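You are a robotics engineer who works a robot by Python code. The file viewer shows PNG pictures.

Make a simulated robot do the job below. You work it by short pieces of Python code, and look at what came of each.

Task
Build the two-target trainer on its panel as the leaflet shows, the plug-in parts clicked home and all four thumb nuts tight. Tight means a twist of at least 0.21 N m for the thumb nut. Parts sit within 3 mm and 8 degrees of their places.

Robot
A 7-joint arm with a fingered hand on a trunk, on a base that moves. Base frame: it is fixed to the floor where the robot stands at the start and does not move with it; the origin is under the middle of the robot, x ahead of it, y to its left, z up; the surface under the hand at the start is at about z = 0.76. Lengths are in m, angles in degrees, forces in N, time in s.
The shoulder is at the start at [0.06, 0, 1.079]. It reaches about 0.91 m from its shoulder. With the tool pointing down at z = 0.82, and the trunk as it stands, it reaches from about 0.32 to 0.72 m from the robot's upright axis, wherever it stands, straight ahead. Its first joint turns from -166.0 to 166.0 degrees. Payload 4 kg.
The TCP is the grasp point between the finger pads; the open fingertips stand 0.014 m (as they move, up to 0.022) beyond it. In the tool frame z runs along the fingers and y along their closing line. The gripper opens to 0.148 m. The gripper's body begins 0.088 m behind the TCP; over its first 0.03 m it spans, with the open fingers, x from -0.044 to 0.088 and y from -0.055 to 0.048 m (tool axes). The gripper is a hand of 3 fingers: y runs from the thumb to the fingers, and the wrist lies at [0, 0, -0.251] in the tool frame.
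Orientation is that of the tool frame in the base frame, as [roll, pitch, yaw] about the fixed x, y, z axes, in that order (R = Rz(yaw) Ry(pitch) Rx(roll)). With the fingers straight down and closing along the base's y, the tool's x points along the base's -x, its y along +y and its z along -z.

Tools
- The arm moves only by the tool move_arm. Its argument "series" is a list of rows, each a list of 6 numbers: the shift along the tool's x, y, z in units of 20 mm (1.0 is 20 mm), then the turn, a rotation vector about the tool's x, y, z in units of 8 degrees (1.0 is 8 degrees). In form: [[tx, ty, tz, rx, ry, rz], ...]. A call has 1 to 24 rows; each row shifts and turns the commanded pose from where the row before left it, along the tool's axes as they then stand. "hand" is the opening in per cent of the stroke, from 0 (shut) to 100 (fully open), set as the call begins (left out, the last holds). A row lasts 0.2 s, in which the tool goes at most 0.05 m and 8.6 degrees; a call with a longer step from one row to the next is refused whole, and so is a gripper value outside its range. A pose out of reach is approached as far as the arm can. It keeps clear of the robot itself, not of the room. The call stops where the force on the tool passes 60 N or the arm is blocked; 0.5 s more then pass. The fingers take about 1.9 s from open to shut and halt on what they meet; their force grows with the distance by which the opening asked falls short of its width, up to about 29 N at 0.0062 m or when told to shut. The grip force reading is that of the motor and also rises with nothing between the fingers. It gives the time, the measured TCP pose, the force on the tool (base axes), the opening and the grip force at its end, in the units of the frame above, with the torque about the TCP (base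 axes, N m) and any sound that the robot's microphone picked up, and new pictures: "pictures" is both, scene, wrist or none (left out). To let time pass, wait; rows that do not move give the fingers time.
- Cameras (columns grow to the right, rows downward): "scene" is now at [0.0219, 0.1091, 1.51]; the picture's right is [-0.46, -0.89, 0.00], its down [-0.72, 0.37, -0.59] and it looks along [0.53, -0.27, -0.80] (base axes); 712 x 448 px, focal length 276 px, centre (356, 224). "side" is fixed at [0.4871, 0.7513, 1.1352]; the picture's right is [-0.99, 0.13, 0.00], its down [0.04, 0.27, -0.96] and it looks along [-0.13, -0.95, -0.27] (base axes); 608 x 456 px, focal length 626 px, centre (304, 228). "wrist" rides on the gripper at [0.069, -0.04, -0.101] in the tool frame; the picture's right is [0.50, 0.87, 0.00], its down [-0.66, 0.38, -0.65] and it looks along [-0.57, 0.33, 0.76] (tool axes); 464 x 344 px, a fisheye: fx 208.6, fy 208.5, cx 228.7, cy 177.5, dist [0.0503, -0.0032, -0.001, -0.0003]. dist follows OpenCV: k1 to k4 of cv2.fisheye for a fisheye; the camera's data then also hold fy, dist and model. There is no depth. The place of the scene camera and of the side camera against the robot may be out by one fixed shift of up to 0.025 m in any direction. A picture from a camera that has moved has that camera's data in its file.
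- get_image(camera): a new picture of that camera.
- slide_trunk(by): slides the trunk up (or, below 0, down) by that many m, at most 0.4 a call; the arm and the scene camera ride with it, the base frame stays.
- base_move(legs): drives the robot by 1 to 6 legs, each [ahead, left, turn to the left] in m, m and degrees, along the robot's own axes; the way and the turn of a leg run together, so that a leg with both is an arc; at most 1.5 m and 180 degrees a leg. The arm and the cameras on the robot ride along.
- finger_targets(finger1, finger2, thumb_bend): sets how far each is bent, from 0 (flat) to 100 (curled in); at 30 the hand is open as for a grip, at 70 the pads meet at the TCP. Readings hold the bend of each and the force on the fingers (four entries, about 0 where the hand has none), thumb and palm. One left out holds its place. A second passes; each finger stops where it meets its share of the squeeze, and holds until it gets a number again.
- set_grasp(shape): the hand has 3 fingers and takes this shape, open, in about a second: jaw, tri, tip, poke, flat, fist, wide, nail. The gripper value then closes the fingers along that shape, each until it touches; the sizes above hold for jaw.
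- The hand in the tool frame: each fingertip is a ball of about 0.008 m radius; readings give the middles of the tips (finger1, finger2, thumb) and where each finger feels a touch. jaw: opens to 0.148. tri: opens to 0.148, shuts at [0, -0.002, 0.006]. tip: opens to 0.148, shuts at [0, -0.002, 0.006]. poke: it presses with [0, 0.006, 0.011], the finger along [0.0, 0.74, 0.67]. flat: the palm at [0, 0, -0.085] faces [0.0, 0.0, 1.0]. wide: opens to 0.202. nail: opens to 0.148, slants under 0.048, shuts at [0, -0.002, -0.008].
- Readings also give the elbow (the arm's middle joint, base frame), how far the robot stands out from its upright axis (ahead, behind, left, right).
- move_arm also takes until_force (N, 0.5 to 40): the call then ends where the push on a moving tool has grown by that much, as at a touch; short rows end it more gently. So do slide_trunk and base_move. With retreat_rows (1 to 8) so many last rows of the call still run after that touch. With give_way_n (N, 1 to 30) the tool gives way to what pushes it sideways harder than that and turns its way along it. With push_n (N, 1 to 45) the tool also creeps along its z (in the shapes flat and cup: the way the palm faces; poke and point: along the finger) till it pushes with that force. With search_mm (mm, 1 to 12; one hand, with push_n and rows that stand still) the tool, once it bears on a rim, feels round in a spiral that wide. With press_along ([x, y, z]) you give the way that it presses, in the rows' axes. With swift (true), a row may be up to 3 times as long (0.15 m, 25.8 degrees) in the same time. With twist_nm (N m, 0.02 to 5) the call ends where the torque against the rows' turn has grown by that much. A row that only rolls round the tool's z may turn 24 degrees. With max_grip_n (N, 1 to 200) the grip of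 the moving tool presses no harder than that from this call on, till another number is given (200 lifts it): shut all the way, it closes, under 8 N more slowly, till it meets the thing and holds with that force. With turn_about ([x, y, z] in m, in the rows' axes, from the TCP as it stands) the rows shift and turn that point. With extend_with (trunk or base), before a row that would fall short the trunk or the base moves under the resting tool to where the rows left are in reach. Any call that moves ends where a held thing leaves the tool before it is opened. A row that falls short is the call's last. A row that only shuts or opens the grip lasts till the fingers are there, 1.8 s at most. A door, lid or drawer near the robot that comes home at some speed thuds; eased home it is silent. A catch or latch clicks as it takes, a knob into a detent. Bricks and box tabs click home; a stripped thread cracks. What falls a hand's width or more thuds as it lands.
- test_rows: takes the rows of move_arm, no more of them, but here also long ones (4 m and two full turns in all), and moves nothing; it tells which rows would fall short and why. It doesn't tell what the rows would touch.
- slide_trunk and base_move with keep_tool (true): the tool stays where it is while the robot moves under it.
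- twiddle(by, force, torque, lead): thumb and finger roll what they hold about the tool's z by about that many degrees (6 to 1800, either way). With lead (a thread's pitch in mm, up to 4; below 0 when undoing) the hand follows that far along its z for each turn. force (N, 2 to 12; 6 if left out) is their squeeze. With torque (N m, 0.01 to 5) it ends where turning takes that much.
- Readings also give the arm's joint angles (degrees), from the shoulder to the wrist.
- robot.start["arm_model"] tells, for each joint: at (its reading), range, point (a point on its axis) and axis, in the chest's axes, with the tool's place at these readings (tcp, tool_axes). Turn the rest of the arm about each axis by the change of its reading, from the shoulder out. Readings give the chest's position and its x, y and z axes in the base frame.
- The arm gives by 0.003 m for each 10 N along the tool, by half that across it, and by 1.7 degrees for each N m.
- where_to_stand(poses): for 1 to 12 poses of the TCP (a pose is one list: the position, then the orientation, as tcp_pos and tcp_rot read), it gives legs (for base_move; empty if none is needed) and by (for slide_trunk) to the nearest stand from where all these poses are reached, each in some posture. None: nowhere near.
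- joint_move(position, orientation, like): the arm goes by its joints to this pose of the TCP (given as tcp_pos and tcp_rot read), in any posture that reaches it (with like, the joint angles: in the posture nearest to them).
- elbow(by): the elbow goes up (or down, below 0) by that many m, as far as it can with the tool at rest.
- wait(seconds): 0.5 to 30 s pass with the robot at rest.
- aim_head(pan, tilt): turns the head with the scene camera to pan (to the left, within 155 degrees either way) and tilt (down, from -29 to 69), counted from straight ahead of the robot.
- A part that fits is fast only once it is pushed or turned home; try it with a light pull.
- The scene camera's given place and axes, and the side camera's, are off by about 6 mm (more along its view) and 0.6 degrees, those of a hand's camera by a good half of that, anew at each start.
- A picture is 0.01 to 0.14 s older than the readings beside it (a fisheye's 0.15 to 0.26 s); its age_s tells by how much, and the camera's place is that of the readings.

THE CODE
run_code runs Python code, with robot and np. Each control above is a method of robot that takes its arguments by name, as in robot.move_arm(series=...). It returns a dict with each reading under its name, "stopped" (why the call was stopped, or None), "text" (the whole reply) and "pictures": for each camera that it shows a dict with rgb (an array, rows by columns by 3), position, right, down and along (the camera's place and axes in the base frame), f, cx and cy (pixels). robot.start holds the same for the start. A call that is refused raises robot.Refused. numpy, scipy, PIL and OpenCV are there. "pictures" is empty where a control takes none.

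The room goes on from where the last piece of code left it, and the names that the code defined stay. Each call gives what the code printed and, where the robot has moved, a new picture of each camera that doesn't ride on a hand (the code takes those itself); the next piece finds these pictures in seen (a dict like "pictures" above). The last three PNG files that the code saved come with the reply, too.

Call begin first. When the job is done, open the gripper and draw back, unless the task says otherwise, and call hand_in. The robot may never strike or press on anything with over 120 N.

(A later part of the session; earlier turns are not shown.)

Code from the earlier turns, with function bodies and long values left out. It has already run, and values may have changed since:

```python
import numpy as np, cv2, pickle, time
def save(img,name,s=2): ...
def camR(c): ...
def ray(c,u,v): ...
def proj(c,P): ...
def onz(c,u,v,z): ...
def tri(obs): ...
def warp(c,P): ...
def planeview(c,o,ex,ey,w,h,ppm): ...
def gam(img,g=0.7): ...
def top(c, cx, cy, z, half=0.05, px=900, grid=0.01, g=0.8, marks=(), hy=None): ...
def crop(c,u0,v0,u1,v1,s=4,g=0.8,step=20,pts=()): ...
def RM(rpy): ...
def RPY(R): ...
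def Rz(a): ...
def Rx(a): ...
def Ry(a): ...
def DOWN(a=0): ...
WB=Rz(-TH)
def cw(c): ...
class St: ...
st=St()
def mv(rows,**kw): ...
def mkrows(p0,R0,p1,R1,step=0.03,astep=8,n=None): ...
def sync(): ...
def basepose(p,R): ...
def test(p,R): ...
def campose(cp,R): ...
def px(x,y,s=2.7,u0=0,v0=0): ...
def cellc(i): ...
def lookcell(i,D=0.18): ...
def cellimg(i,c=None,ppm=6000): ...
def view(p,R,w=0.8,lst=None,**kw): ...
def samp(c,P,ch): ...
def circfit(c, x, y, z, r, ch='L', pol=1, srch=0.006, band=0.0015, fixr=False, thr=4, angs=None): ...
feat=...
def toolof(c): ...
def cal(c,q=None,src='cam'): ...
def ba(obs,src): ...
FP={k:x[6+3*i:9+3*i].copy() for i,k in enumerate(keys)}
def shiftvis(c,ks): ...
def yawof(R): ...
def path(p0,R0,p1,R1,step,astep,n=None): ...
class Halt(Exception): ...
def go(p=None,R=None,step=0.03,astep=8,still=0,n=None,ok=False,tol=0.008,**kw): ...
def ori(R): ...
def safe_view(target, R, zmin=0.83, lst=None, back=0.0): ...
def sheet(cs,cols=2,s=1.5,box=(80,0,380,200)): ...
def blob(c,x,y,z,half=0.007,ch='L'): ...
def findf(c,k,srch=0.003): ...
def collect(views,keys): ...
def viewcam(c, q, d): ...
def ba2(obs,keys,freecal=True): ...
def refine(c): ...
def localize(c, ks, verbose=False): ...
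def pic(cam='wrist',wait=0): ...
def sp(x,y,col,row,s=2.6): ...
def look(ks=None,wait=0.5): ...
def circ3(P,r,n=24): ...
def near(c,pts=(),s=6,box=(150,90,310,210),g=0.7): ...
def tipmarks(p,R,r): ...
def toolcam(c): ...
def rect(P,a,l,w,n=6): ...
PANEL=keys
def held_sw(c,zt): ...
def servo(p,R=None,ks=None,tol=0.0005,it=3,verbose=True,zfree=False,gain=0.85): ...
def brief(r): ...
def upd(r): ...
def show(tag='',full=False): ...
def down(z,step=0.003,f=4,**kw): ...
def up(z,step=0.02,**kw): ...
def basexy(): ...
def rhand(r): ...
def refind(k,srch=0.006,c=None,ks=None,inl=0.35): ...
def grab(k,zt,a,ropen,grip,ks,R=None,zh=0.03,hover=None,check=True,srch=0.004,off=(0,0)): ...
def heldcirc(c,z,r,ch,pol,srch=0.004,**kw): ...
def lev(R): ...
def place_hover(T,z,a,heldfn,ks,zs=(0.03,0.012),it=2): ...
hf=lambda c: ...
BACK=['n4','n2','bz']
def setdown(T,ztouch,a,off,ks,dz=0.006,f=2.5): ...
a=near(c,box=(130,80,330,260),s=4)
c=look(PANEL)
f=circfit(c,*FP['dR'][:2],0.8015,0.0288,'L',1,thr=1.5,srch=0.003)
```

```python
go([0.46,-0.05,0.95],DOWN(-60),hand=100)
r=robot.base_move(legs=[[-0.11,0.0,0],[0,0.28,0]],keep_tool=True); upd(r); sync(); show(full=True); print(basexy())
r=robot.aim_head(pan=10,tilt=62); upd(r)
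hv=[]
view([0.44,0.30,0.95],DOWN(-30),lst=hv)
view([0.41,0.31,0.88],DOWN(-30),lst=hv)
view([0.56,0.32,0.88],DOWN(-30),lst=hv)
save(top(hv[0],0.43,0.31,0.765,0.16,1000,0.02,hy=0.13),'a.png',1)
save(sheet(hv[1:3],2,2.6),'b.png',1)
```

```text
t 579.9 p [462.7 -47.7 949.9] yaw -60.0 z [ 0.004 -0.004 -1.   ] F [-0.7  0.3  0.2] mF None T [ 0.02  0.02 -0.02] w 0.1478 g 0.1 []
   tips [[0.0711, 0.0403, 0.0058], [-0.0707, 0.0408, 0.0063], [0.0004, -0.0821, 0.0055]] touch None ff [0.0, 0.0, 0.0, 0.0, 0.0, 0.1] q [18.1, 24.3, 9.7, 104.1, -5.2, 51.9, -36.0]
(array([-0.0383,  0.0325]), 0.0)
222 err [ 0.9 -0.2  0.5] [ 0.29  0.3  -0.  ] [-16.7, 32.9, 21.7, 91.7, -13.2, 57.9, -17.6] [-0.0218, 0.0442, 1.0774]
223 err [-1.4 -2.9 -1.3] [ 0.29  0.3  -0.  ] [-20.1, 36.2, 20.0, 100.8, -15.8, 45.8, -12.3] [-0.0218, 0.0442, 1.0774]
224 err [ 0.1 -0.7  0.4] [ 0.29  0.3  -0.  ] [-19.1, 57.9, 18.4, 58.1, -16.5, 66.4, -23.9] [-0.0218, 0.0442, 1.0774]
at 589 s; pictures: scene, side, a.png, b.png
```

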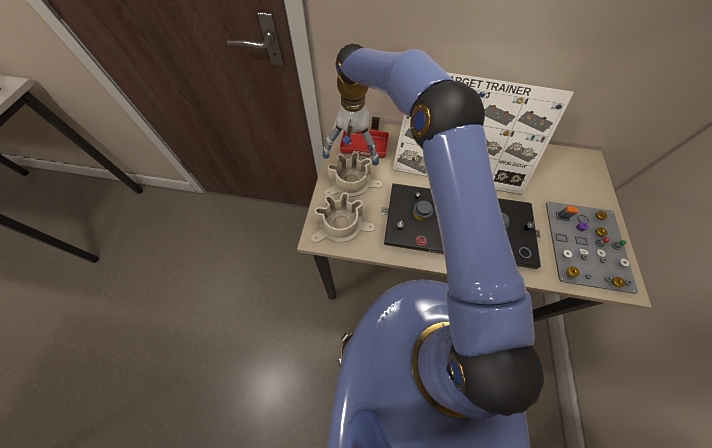

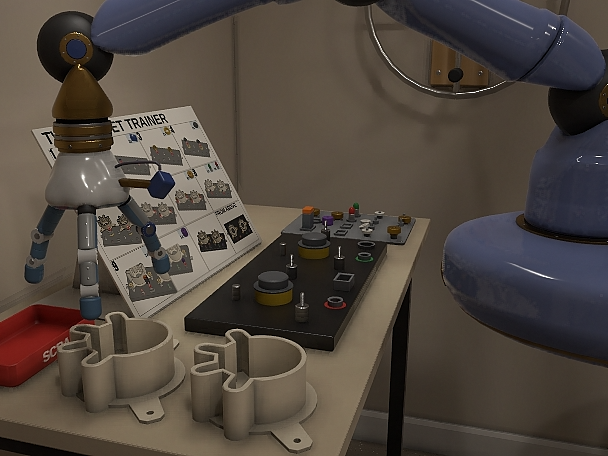

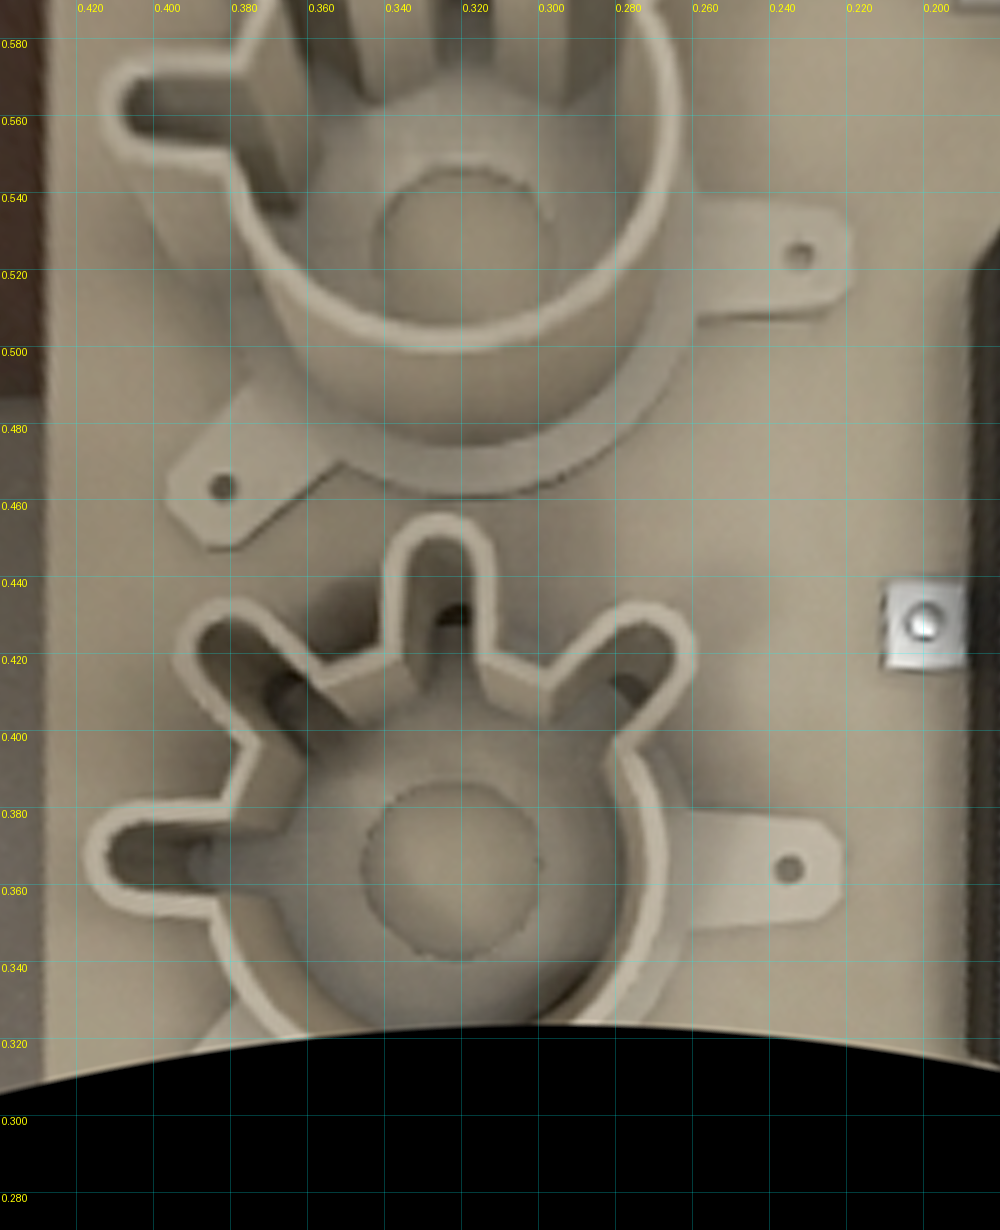

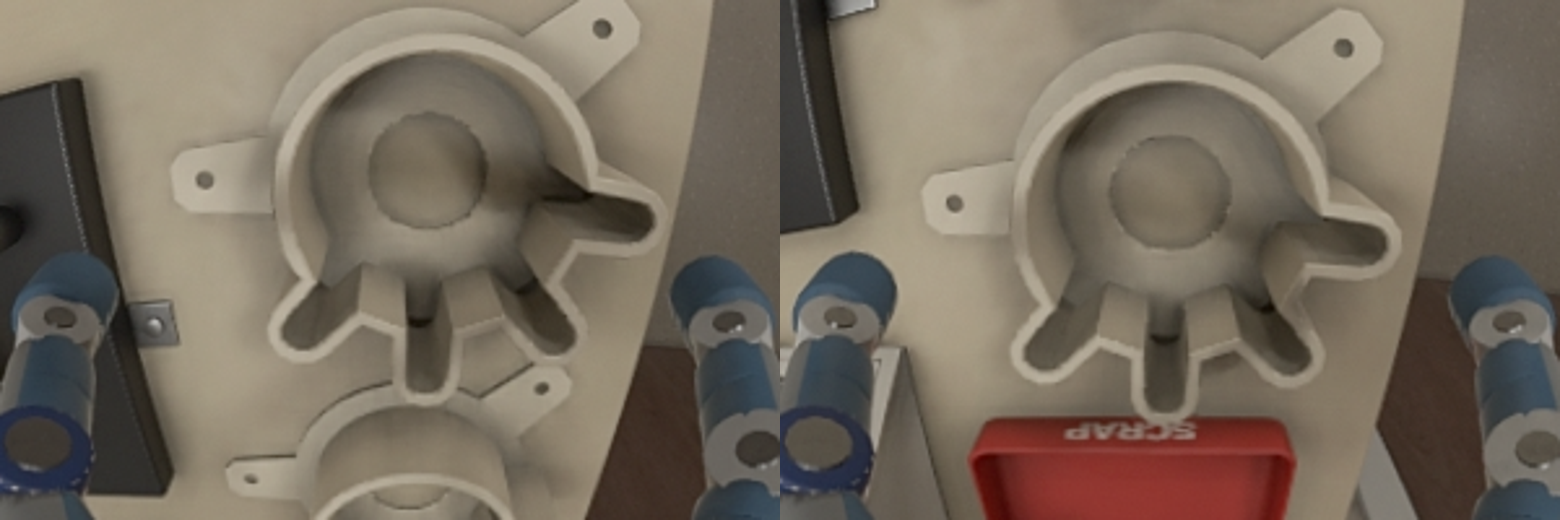

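```python
view([0.50,0.31,0.88],DOWN(-7.5),lst=hv)
view([0.37,0.31,0.88],DOWN(-7.5),lst=hv)
view([0.36,0.29,0.88],DOWN(-100),lst=hv)
view([0.50,0.31,0.88],DOWN(-100),lst=hv)
for k,P,r_ in [('h1a',(0.302,0.384),0.0037),('h1b',(0.364,0.235),0.0037),('h2a',(0.463,0.382),0.0037),('h2b',(0.524,0.232),0.0037)]:
    FP[k]=np.array([*P,0.764]); feat[k]=(FP[k],r_,'L',-1)
for k,P in [('h1w',(0.364,0.322)),('h2w',(0.524,0.320))]:
    FP[k]=np.array([*P,0.812]); feat[k]=(FP[k],0.0455,'L',-1)
for c in hv:
    s=str(c['id'])
    for k in ('h1a','h1b','h2a','h2b'):
        f=circfit(c,*FP[k],0.0037,'L',-1,srch=0.004)
        s+=' %s:'%k+('None' if f is None else '%.1f,%.1f r%.1f %.2f'%(*(f['P'][:2]*1e3),f['r']*1e3,f['inl']))
    print(s)
keys=['h1a','h1b','h2a','h2b']; obs=collect(hv,keys); ba2(obs,keys,False)
for c in hv: refine(c)
save(np.hstack([top(hv[4],0.365,0.322,0.812,0.09,700,0.02),top(hv[5],0.365,0.322,0.812,0.09,700,0.02)]),'a.png',1)
save(np.hstack([top(hv[2],0.524,0.320,0.812,0.09,700,0.02),top(hv[6],0.524,0.320,0.812,0.09,700,0.02)]),'b.png',1)
```

```text
225 err [-1.2 -0.3  0.4] [ 0.22  0.17 -0.  ] [-15.5, 48.0, 23.4, 79.4, -20.3, 56.8, -39.5] [-0.0218, 0.0442, 1.0774]
226 err [-2.3 -1.8 -0.8] [ 0.22  0.17 -0.  ] [-18.6, 32.9, 24.7, 108.2, -19.0, 43.0, -28.5] [-0.0218, 0.0442, 1.0774]
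227 err [-2.4 -1.8  0.8] [0.03 0.2  0.1 ] [-35.2, 28.1, 2.3, 112.7, -1.4, 39.4, 48.5] [-0.0219, 0.0442, 1.0774]
228 err [-2.3 -1.1  2.4] [0.13 0.18 0.  ] [-29.0, 45.4, 1.7, 79.7, -1.2, 55.1, 41.0] [-0.0218, 0.0442, 1.0774]
222 h1a:None h1b:363.8,234.5 r3.8 1.00 h2a:463.5,382.3 r3.5 1.00 h2b:523.6,232.1 r3.9 0.94
223 h1a:303.0,384.0 r3.8 1.00 h1b:364.2,234.4 r3.7 1.00 h2a:463.8,381.5 r3.6 1.00 h2b:523.7,231.2 r3.7 0.88
224 h1a:None h1b:None h2a:464.1,382.3 r3.8 1.00 h2b:524.7,231.4 r3.8 1.00
225 h1a:None h1b:None h2a:464.1,382.1 r3.8 1.00 h2b:524.2,231.5 r3.8 1.00
226 h1a:302.0,384.6 r3.7 1.00 h1b:363.2,234.5 r3.8 1.00 h2a:463.3,381.7 r3.3 0.57 h2b:523.1,231.0 r3.5 0.79
227 h1a:303.0,383.7 r3.6 0.39 h1b:364.2,234.1 r3.7 0.90 h2a:464.0,382.1 r3.7 1.00 h2b:524.4,231.5 r3.7 0.71
228 h1a:None h1b:368.7,230.7 r3.3 0.35 h2a:464.4,381.7 r3.8 1.00 h2b:524.4,231.0 r3.4 1.00
n 12 rms 0.028998739042726384 cal [ 4.5042 -3.9157 -0.9676] [-0.0856 -0.4847 -0.1956] sd [0.001 0.001 0.001] [0.0001 0.0001 0.0001] D [0.3316 0.2507 0.2253] [0.0062 0.0062 0.0054]
h1a [302.7 384.2 764.5] 2
h1b [363.9 234.5 764.3] 3
h2a [464.2 382.1 763.3] 5
h2b [525.  230.8 762.5] 2
at 599 s; pictures: scene, side, a.png, b.png
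```

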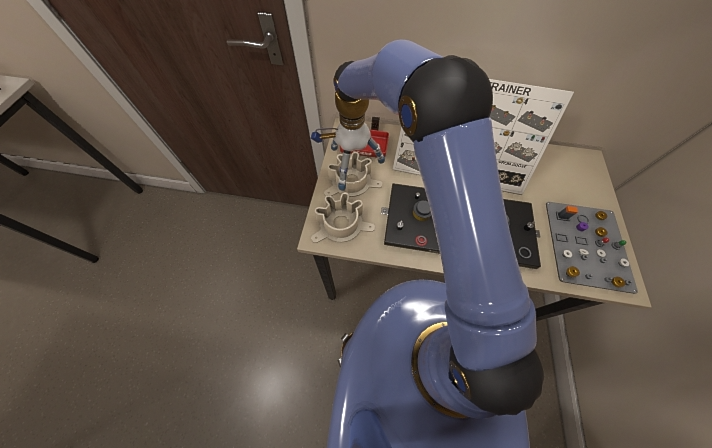

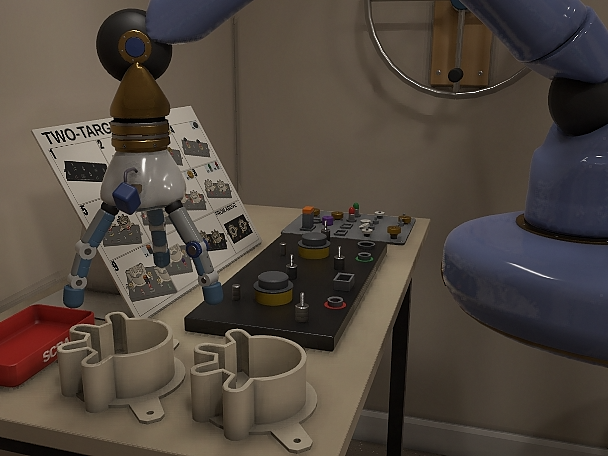

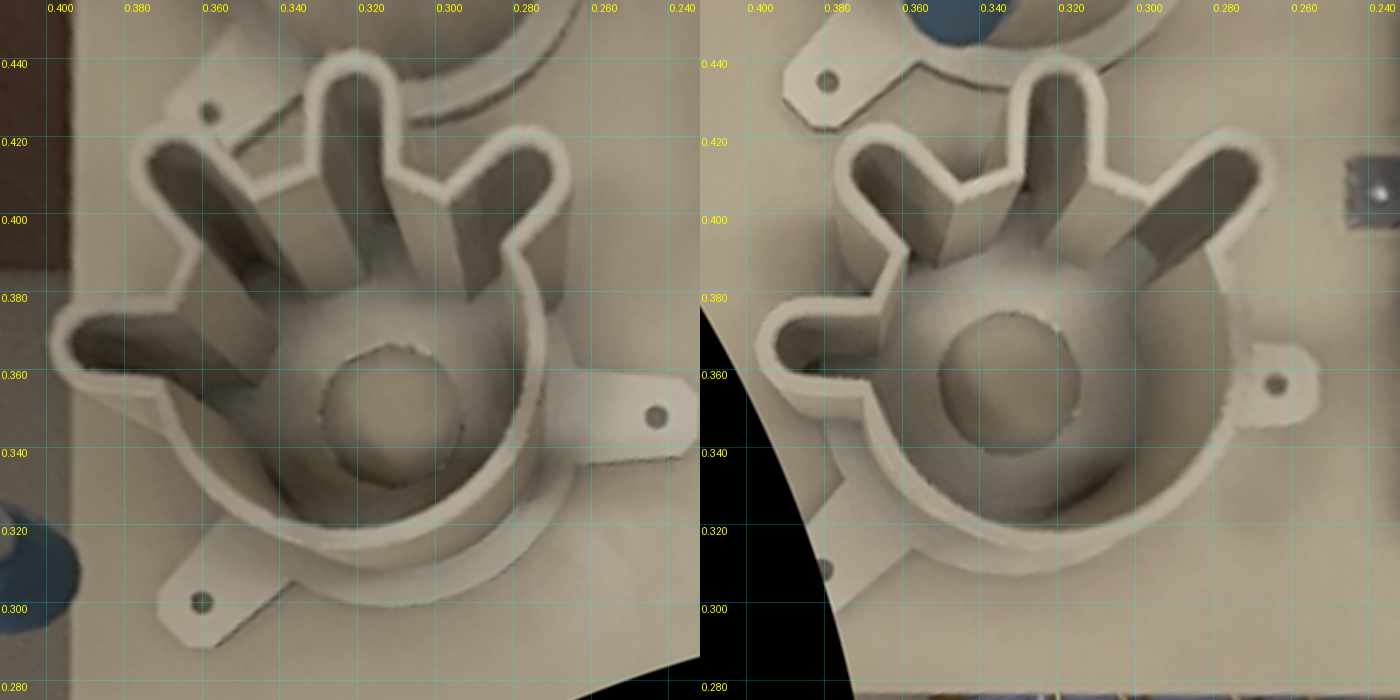

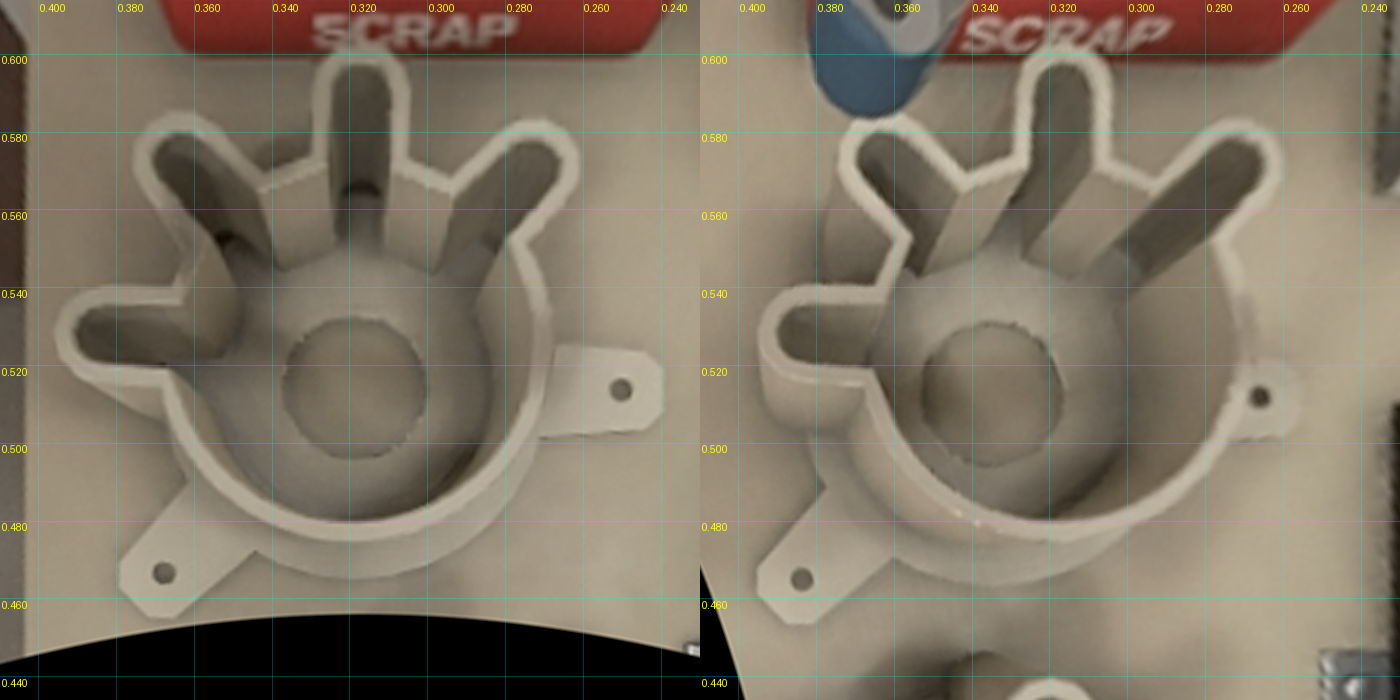

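```python
PANEL=['red','grn','bs','sA','sB','sC','sD']
go([0.44,0.25,0.90],DOWN(-70),hand=rhand(0.036)); go([FP['dR'][0],FP['dR'][1],0.87])
t=FP['dR']-Rz(-70)@np.array([0.00075,0.00015,0]); t[2]=0.835
go(t,step=0.01); servo(t,DOWN(-70),PANEL,it=1); r=down(0.8192,0.002,f=3); t[2]=0.8192
c=servo(t,DOWN(-70),PANEL,it=4,tol=0.0003)
mv([[0]*6]*4,hand=0,max_grip_n=4); show(full=True); c=look(PANEL); print((c['tp']-t)*1e3)
mv([[0]*6]*2,hand=rhand(0.036)); up(0.86,0.01)
go([FP['dR'][0]+0.06,FP['dR'][1]-0.0,0.86],DOWN(-30)); c=look(PANEL)
f=circfit(c,*FP['dR'][:2],0.8015,0.0288,'L',1,thr=1.5,srch=0.003); print(f,FP['dR'])
save(top(c,*FP['dR'][:2],0.8015,0.04,600,0.01,marks=[(*FP['dR'][:2],0.0288)]),'a.png',1)
```

```text
servo 1 err [0.7 0.6 0.3] 0.34 ['grn', 'bs', 'sB'] at [ 426.5 -128.   834.7]
servo 4 err [ 0.4  0.5 -0.7] 0.26 ['grn', 'bs', 'sB'] at [ 426.9 -127.9  819.9]
 t 614.8 p [ 427.5 -128.6  819.5] yaw -70.0 z [-0.003  0.004 -1.   ] F [ 0.1  0.4 -0.5] mF [0.0, 0.2, -0.01] T [ 0.01 -0.02  0.  ] w 0.0407 g 4.1 []
   tips [[0.0245, 0.0143, 0.0045], [-0.0248, 0.0148, 0.0068], [-0.0006, -0.0272, 0.0059]] touch [[0.0191, 0.0102, 0.0051], [-0.0189, 0.0122, 0.0055], [-0.0009, -0.0204, 0.0064]] ff [3.1, 3.6, 0.0, 0.1, 3.9, 0.1] q [26.0, 37.4, 5.4, 110.3, -6.0, 33.0, -36.6]
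[-0.3663 -0.4898  0.6445]
{'P': array([ 0.4282, -0.1273,  0.8015]), 'r': np.float64(0.028532923912040677), 'inl': np.float64(0.9444444444444444), 'uv': array([235.0713,  58.8944])} [ 0.4277 -0.1281  0.7868]
at 620 s; pictures: scene, side, a.png
```

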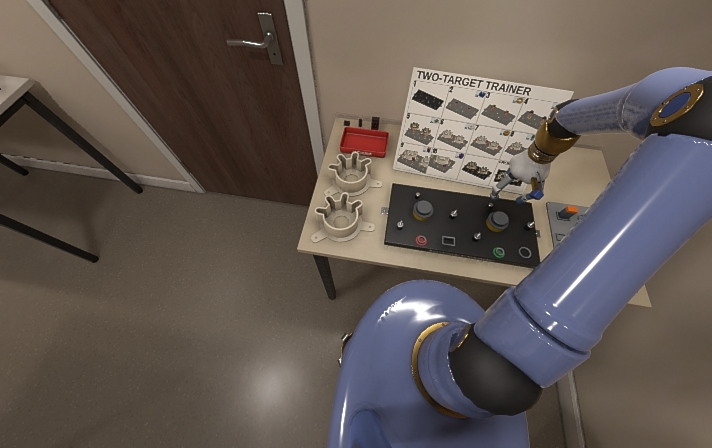

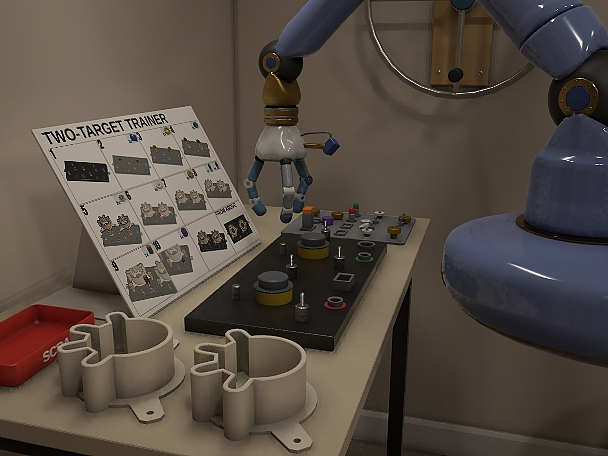

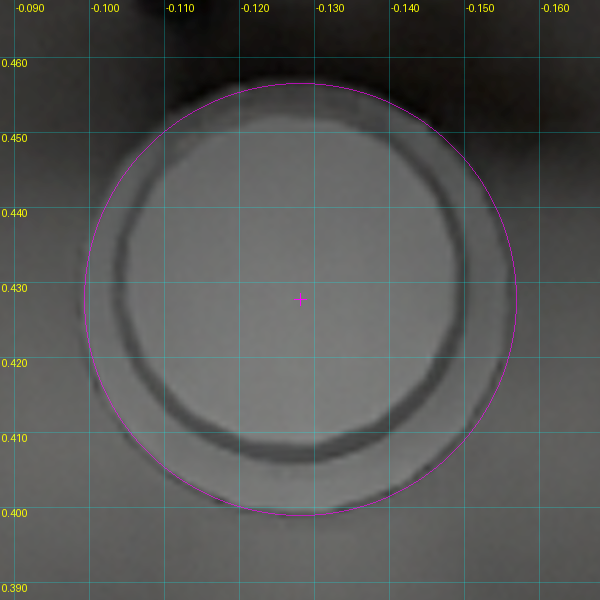

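```python
HK=['h1a','h1b','h2a','h2b']
for k in HK: feat[k]=(FP[k],0.00375,'L',-1)
def hpose(Pa,Pb):
    d=np.array(Pb)-Pa; yaw=np.degrees(np.arctan2(d[1],d[0]))+67.5
    m=(np.array(Pa)+Pb)/2; cen=m+Rz(yaw)@np.array([np.cos(np.radians(22.5)),np.sin(np.radians(22.5)),0])*0.088*np.cos(np.radians(67.5))
    return cen,yaw,np.linalg.norm(d[:2])
def holes(c,Pa,Pb,srch=0.003):
    fs=[circfit(c,*P,0.00375,'L',-1,srch=srch) for P in (Pa,Pb)]
    if any(f is None for f in fs): print('hole missing',fs); return None
    cen,yaw,L=hpose(fs[0]['P'],fs[1]['P']); print('housing',np.round(cen*1e3,1),'yaw %.2f L %.1f'%(yaw,L*1e3),[(round(f['r']*1e3,1),round(f['inl'],2)) for f in fs])
    return cen,yaw,fs[0]['P'],fs[1]['P']
for k in HK: FP[k][2]=0.7635
go([0.44,0.0,0.90]); go([0.3643,0.3222,0.89],DOWN(-7.7),hand=rhand(0.064)); go([0.3643,0.3222,0.84],step=0.01)
c=look([]); h=holes(c,FP['h1a'],FP['h1b'])
save(top(c,0.365,0.322,0.812,0.10,900,0.02,marks=tipmarks(h[0],DOWN(-7.5+h[1]),0.064)),'a.png',1); save(crop(c,0,0,464,344,2,step=0),'b.png',1)
```

```text
housing [363.9 322.9 763.5] yaw -0.34 L 163.4 [(np.float64(3.7), np.float64(1.0)), (np.float64(3.8), np.float64(1.0))]
at 626 s; pictures: scene, side, a.png, b.png
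```

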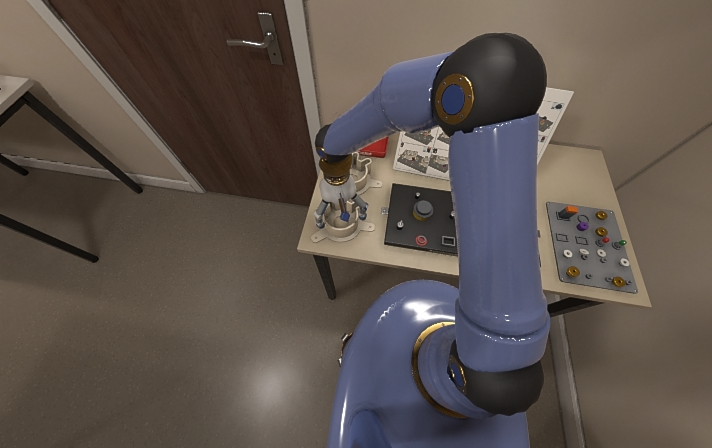

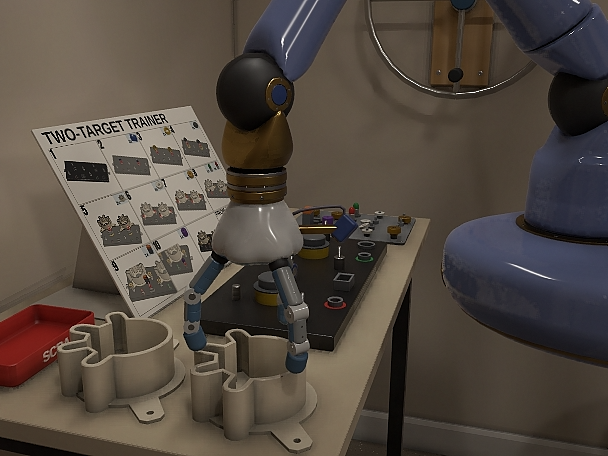

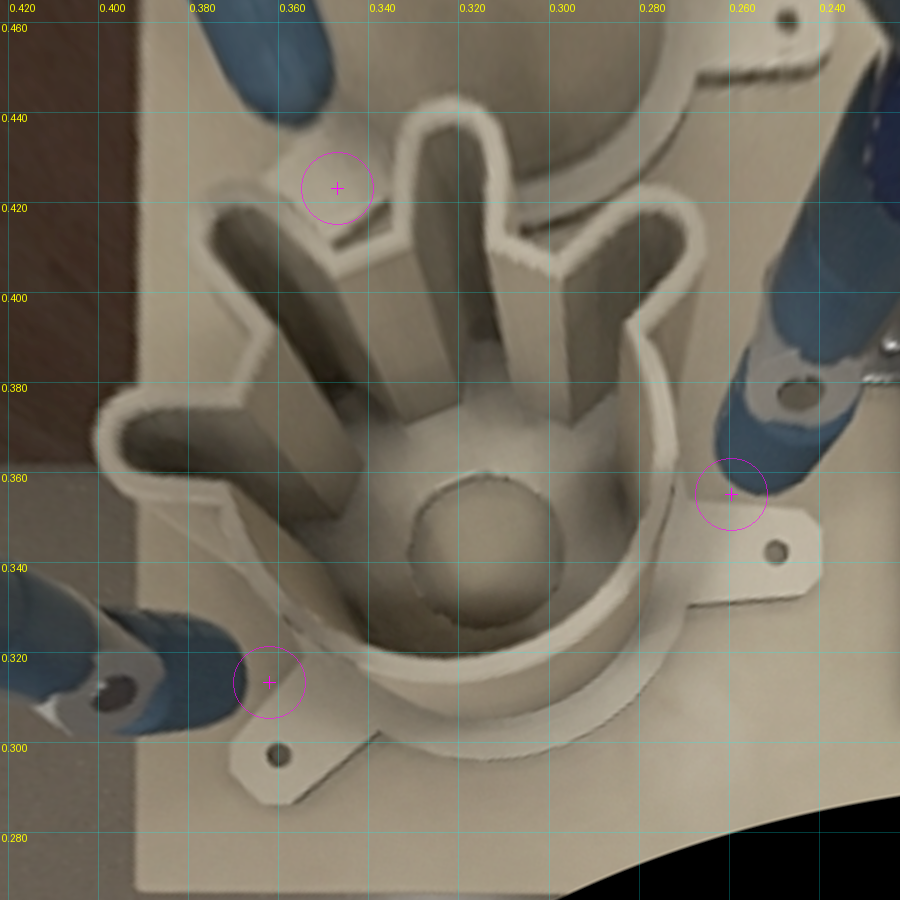

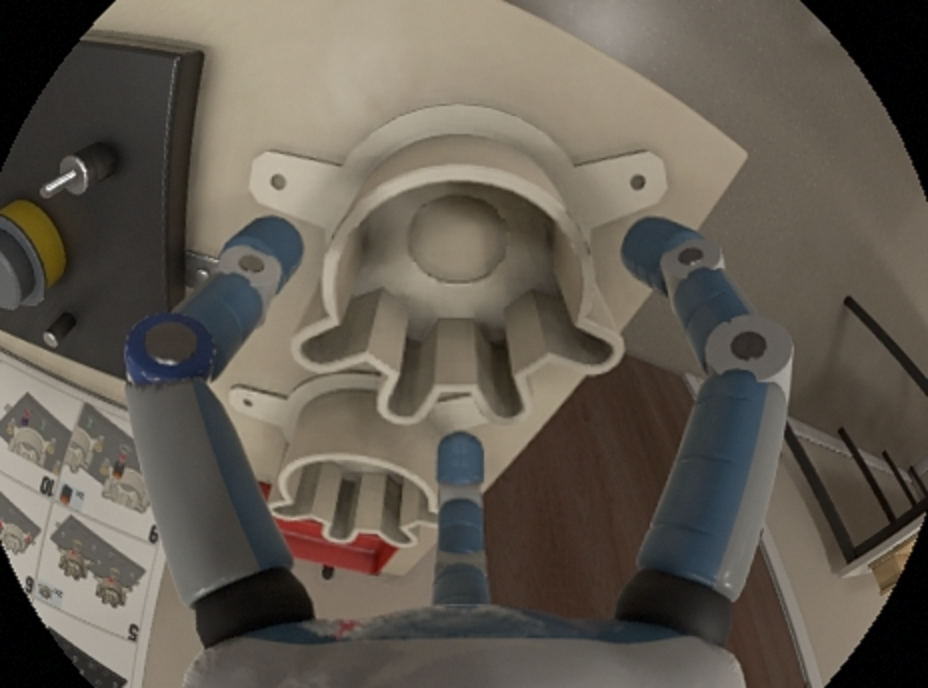

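```python
def grab_h(h,ka,kb):
    a=-7.5+h[1]; R=DOWN(a); t=h[0].copy(); t[2]=0.832
    FP[ka],FP[kb]=h[2],h[3]
    servo(t,R,[ka,kb],it=2)
    r=down(0.807,0.003,f=3); assert not r['stopped']
    t[2]=0.807; c=servo(t,R,[ka,kb],it=1,tol=0.0007)
    mv([[0]*6]*4,hand=0,max_grip_n=15); show('grip',True)
    c=look([]); return c
def held_h(c,zt,guess=None):
    R=Rz(7.5); Pa=R@[-0.0622,0.0622,zt]; Pb=R@[0,-0.088,zt]
    return holes(toolcam(c),Pa,Pb,0.004)
c0=grab_h(h,'h1a','h1b'); zt=0.7635-c0['tp'][2]; hh=held_h(c0,zt)
up(0.82,0.003); c1=look([]); show(full=True); hh=held_h(c1,zt)
up(0.90,0.012); c1=look([]); show(full=True); hh=held_h(c1,zt)
save(np.hstack([crop(c0,60,40,400,300,2.3,step=0),crop(c1,60,40,400,300,2.3,step=0)]),'b.png',1)
```

```text
servo 2 err [ 0.4  0.6 -0.4] 0.31 ['h1a', 'h1b'] at [363.6 322.3 832.4]
servo 1 err [ 0.1 -0.2 -0.1] 0.32 ['h1a', 'h1b'] at [363.8 323.1 807.1]
grip t 634.6 p [364.  322.4 806.1] yaw -8.0 z [-0.003  0.004 -1.   ] F [-0.2  0.5  1.1] mF [-0.03, 0.09, 0.09] T [0.01 0.02 0.02] w 0.0942 g 15.0 []
   tips [[0.0497, 0.0291, 0.0062], [-0.0456, 0.0262, 0.0063], [-0.0007, -0.0576, 0.0056]] touch [[0.0449, 0.0244, 0.0055], [-0.0399, 0.0241, 0.006], [-0.0001, -0.0522, 0.0057]] ff [12.6, 12.2, 0.0, 0.0, 12.8, 0.0] q [-23.5, 42.3, 21.0, 107.5, -24.6, 34.7, -22.1]
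housing [ -1.8  -1.6 -42.2] yaw 8.46 L 161.9 [(np.float64(3.7), np.float64(1.0)), (np.float64(3.8), np.float64(1.0))]
 t 637.0 p [366.1 321.8 819.9] yaw -8.0 z [-0.003  0.004 -1.   ] F [ 0.5 -0.4 -0.9] mF [-0.02, 0.2, -2.36] T [-0.05  0.01  0.  ] w 0.0941 g 14.8 []
   tips [[0.0497, 0.0291, 0.0062], [-0.0437, 0.0262, 0.0055], [-0.0007, -0.0576, 0.0056]] touch [[0.0459, 0.0254, 0.0061], [-0.0404, 0.0245, 0.0064], [0.0004, -0.0533, 0.0054]] ff [13.3, 12.4, 0.0, 0.0, 12.8, 0.1] q [-22.6, 40.6, 22.0, 107.6, -23.7, 36.4, -22.9]
housing [ -1.9  -1.6 -42.2] yaw 8.66 L 162.0 [(np.float64(3.8), np.float64(1.0)), (np.float64(3.7), np.float64(1.0))]
 t 639.3 p [366.7 320.1 898. ] yaw -8.0 z [-0.003  0.004 -1.   ] F [ 0.5 -0.3 -2.4] mF [-0.03, 0.02, -1.87] T [0.01 0.05 0.  ] w 0.0943 g 14.9 []
   tips [[0.0497, 0.0291, 0.0062], [-0.045, 0.0257, 0.0062], [-0.0007, -0.0576, 0.0056]] touch [[0.0445, 0.0255, 0.0056], [-0.0398, 0.0235, 0.0058], [0.0003, -0.0529, 0.0057]] ff [12.7, 12.7, 0.0, 0.1, 12.7, 0.0] q [-18.9, 31.9, 26.5, 106.1, -18.6, 46.3, -27.1]
housing [ -1.9  -1.5 -42.2] yaw 8.73 L 161.9 [(np.float64(3.8), np.float64(1.0)), (np.float64(3.8), np.float64(1.0))]
at 639 s; pictures: scene, side, b.png
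```

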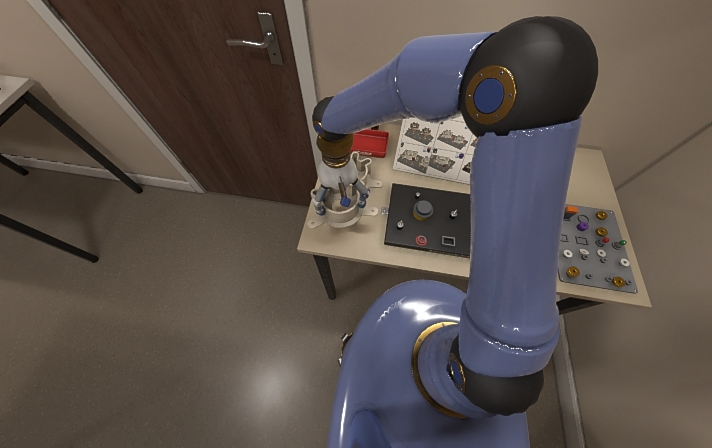

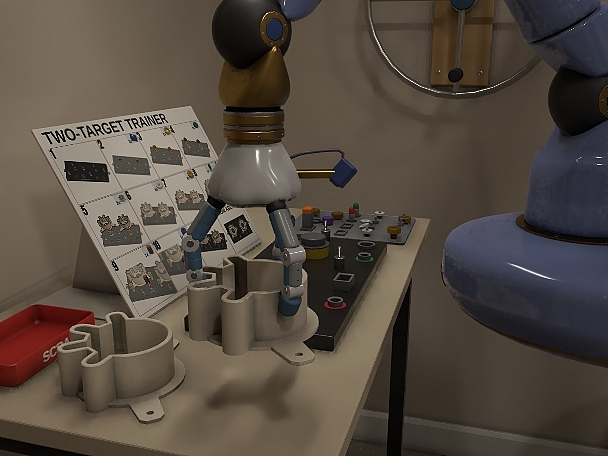

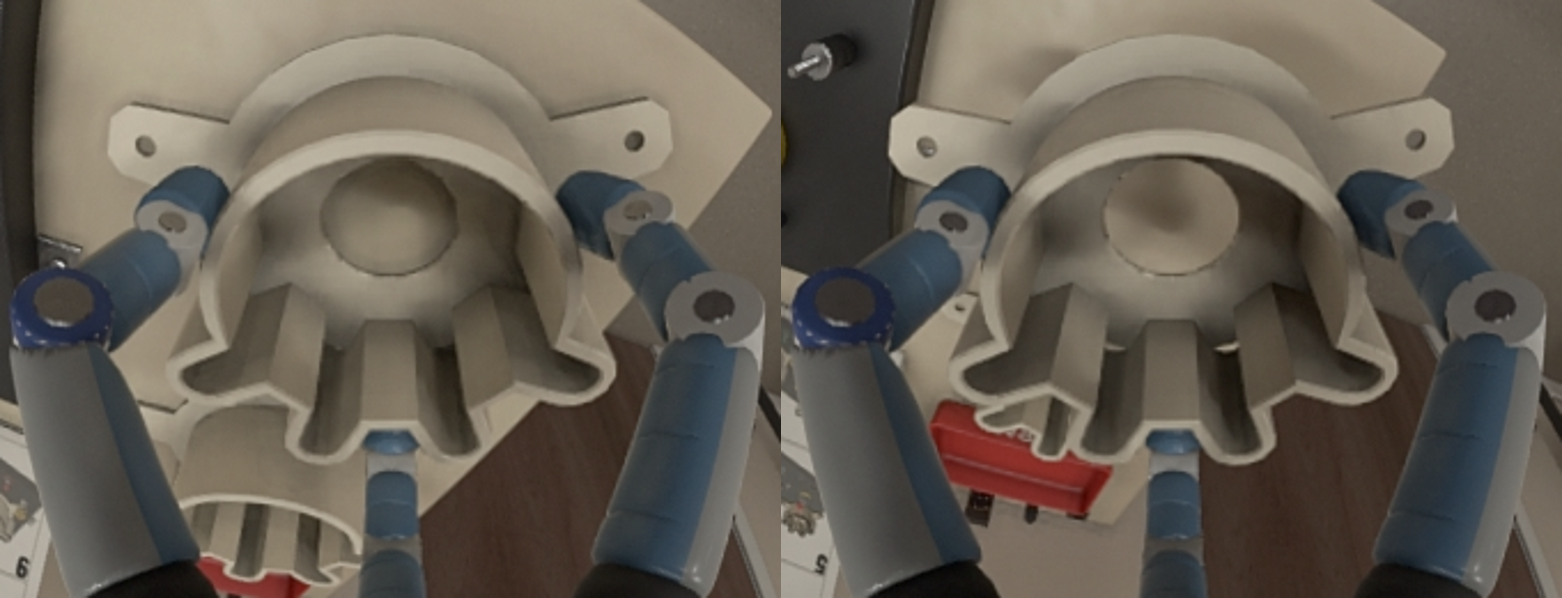

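```python
def held_h2(c,zt):
    h=held_h(c,zt)
    if h is None: return None
    L=np.linalg.norm((h[3]-h[2])[:2]); cam=toolcam(c)['position']; s=0.1626/L
    Pa,Pb=cam+(h[2]-cam)*s,cam+(h[3]-cam)*s; cen,yaw,_=hpose(Pa,Pb); return cen,yaw
def herr(c,hh,T):
    cen=c['tp']+lev(c['tR'])@hh[0]; yaw=yawof(c['tR'])[0]+hh[1]
    return (cen-T),yaw+0.19
def align_h(T,z,hh,ks,it=5):
    for i in range(it):
        c=look(ks); e,ey=herr(c,hh,T); tilt=np.degrees(np.linalg.norm(c['tR'][:2,2]))
        print(i,np.round(e*1e3,1),'yaw %.2f tilt %.2f'%(ey,tilt),c['used'],np.round(c['tp'][2],4))
        worst=np.linalg.norm(e[:2])+abs(np.radians(ey))*0.085
        st.cp=c['tp'].copy()
        if worst<0.0006 or i==it-1: return c
        R=Rz(-0.6*ey)@st.cR if abs(ey)>0.15 else st.cR
        go(c['tp']-[0.85*e[0],0.85*e[1],c['tp'][2]-z],R,step=0.01)
hh=held_h2(c1,zt); print(hh)
T=FP['dR']+[0.0001,0.0002,0]
a=-0.19-hh[1]; t=T-Rz(a)@hh[0]; t[2]=0.90
go(t,DOWN(a),step=0.02); c=look(PANEL); hh=held_h2(c,zt); print(hh)
t[2]=0.868; go(t,step=0.008)
c=align_h(T,0.868,hh,PANEL)
save(crop(c,60,20,400,300,3.5,step=0,pts=[[*FP[k][:2],0.8195] for k in ('sC','sD')]),'b.png',1)
sdp=pic('side'); save(crop(sdp,250,150,400,300,6,step=0),'a.png',1)
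```

```text
housing [ -1.9  -1.5 -42.2] yaw 8.73 L 161.9 [(np.float64(3.8), np.float64(1.0)), (np.float64(3.8), np.float64(1.0))]
(array([-0.0018, -0.0014, -0.0428]), np.float64(8.734225020374438))
housing [ -1.9  -1.5 -42.2] yaw 8.77 L 161.6 [(np.float64(3.7), np.float64(1.0)), (np.float64(4.0), np.float64(1.0))]
(array([-0.0017, -0.0014, -0.0431]), np.float64(8.766609780294111))
0 [ 1.3 -2.7 36.8] yaw 0.09 tilt 0.49 ['grn'] 0.8667
1 [ 0.1  0.2 37.1] yaw 0.15 tilt 0.37 ['grn'] 0.8669
at 648 s; pictures: scene, side, b.png, a.png
```

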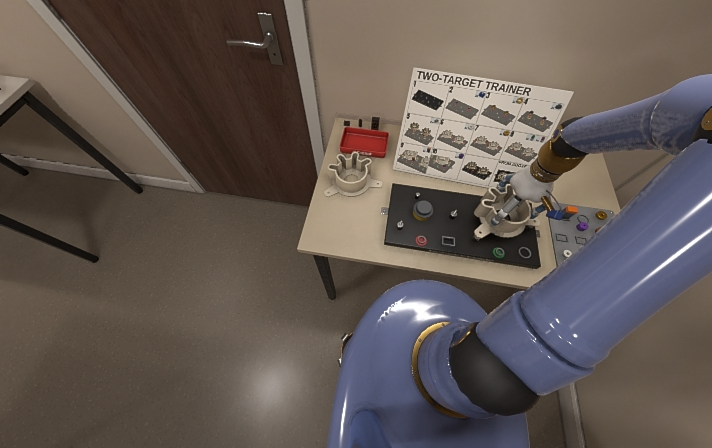

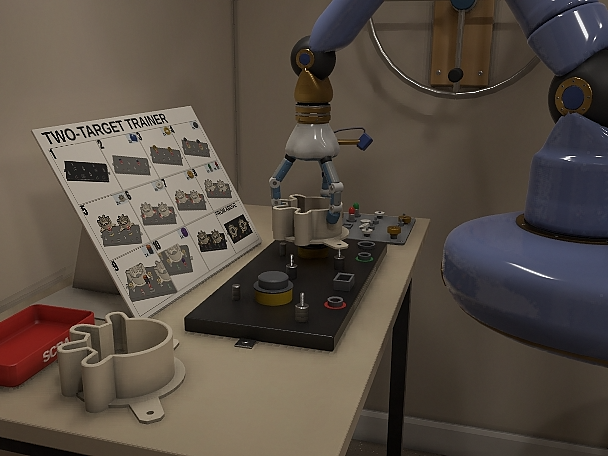

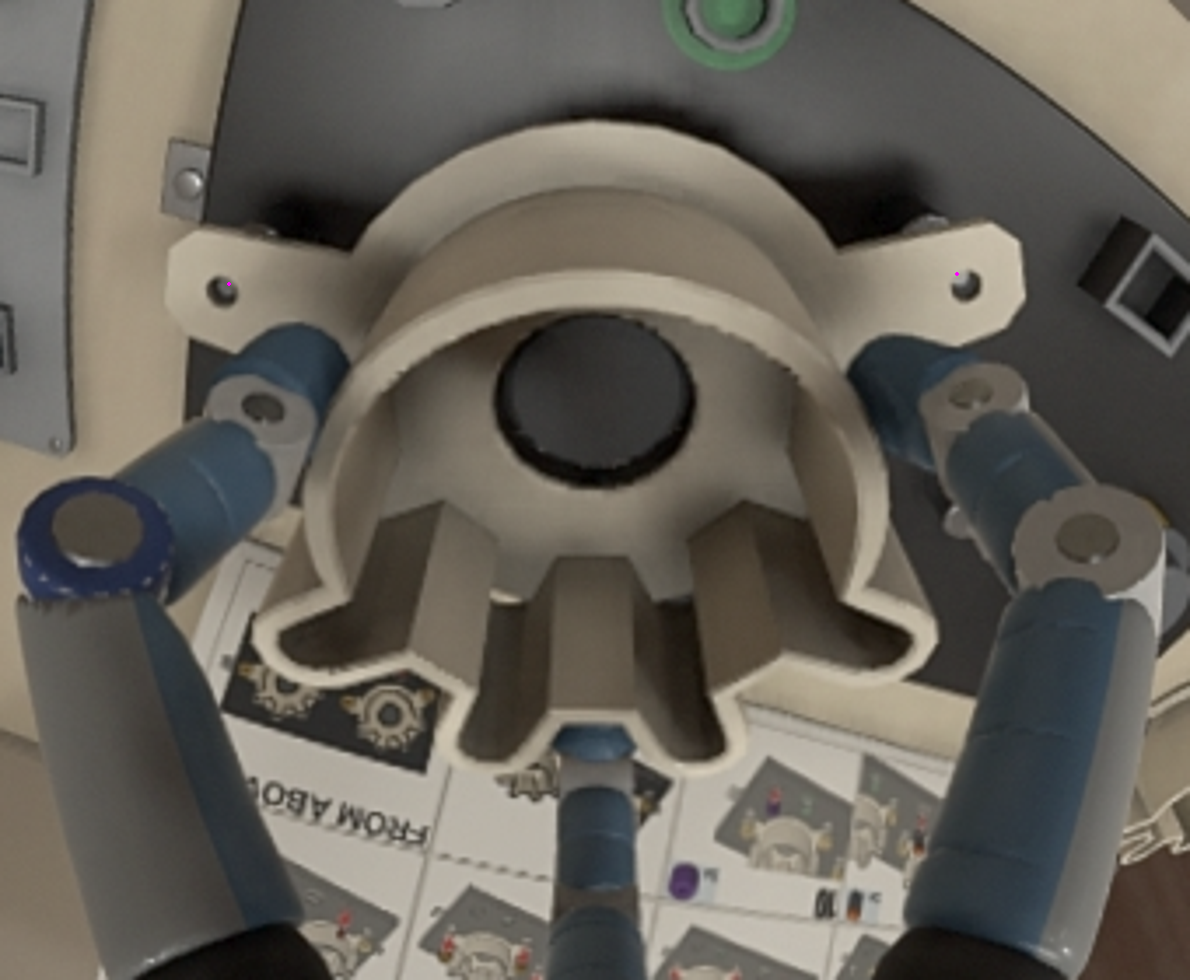

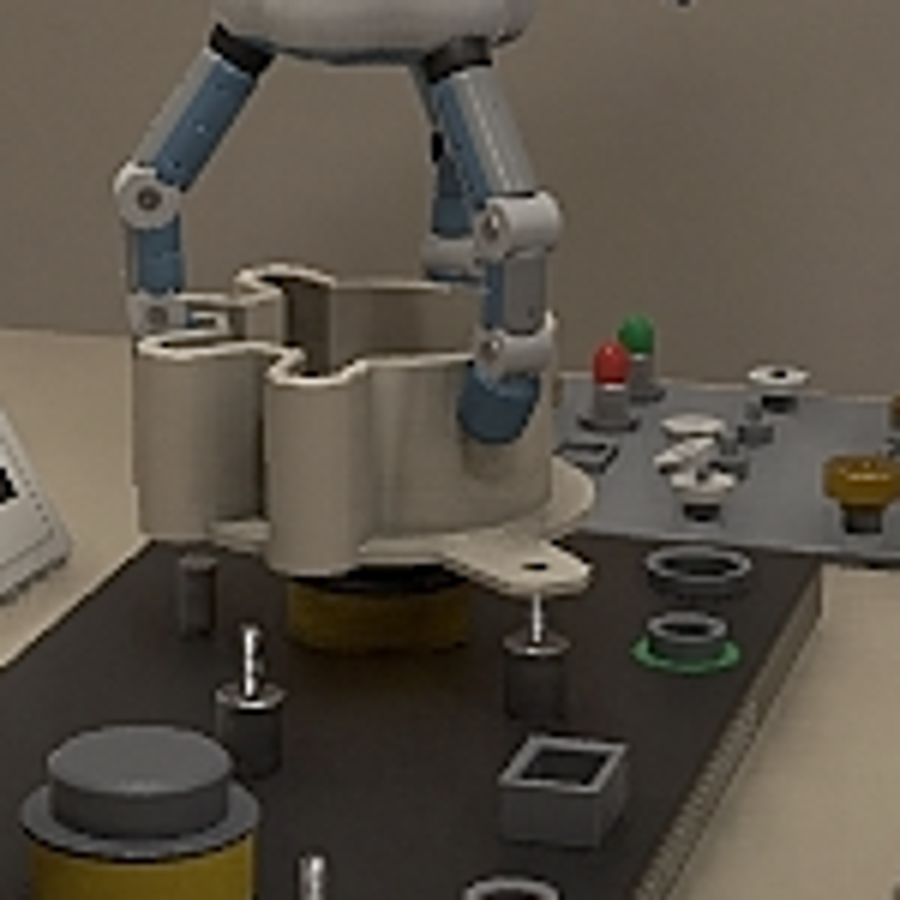

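```python
r=down(0.861,0.0008,f=3); c=look(PANEL); print(herr(c,hh,T),c['tp']); show()
a=crop(c,60,20,400,220,3.5,step=0)
if not r['stopped']:
    st.cp=c['tp'].copy()
    r=down(0.844,0.001,f=4); c=look(PANEL); print(herr(c,hh,T),c['tp']); show()
save(np.vstack([a,crop(c,60,20,400,220,3.5,step=0)]),'b.png',0.9)
```

```text
(array([0.0008, 0.0003, 0.0323]), np.float64(0.09545909435475913)) [ 0.4306 -0.1264  0.8622]
 t 649.9 p [ 430.2 -126.4  862.5] yaw -8.8 z [-0.007  0.001 -1.   ] F [-1.1 -0.8 -1.4] mF [-1.14, 0.16, -1.59] T [-0.01  0.05  0.  ] w 0.094 g 15.2 []
TOUCH t 653.5 p [ 430.5 -126.2  849.8] yaw -8.9 z [-0.002  0.    -1.   ] F [-0.2 -0.8 -1.6] mF None T [-0.    0.01 -0.06] w 0.0936 g 14.8 ["stopped in row 15: the force on the tool changed by as much as was asked; the commanded pose now lies on the row's line, as far along as the tool got"]
   tips [[0.0485, 0.0282, 0.0063], [-0.0445, 0.0261, 0.0064], [-0.0007, -0.0576, 0.0056]] touch [[0.0456, 0.0243, 0.006], [-0.0398, 0.0239, 0.0053], [-0.0001, -0.0524, 0.0058]] ff [15.0, 13.1, 0.0, 0.0, 14.9, 0.0] q [36.8, 35.2, 19.5, 109.8, -18.1, 38.3, -87.2]
(array([0.0006, 0.0007, 0.0201]), np.float64(0.0032266086797042015)) [ 0.4303 -0.1261  0.85  ]
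 t 654.0 p [ 430.5 -126.2  849.8] yaw -8.9 z [-0.002  0.    -1.   ] F [-0.   0.1 -1.2] mF [-0.71, 0.15, -1.2] T [ 0.02 -0.   -0.08] w 0.0936 g 14.8 []
at 654 s; pictures: scene, side, b.png
```

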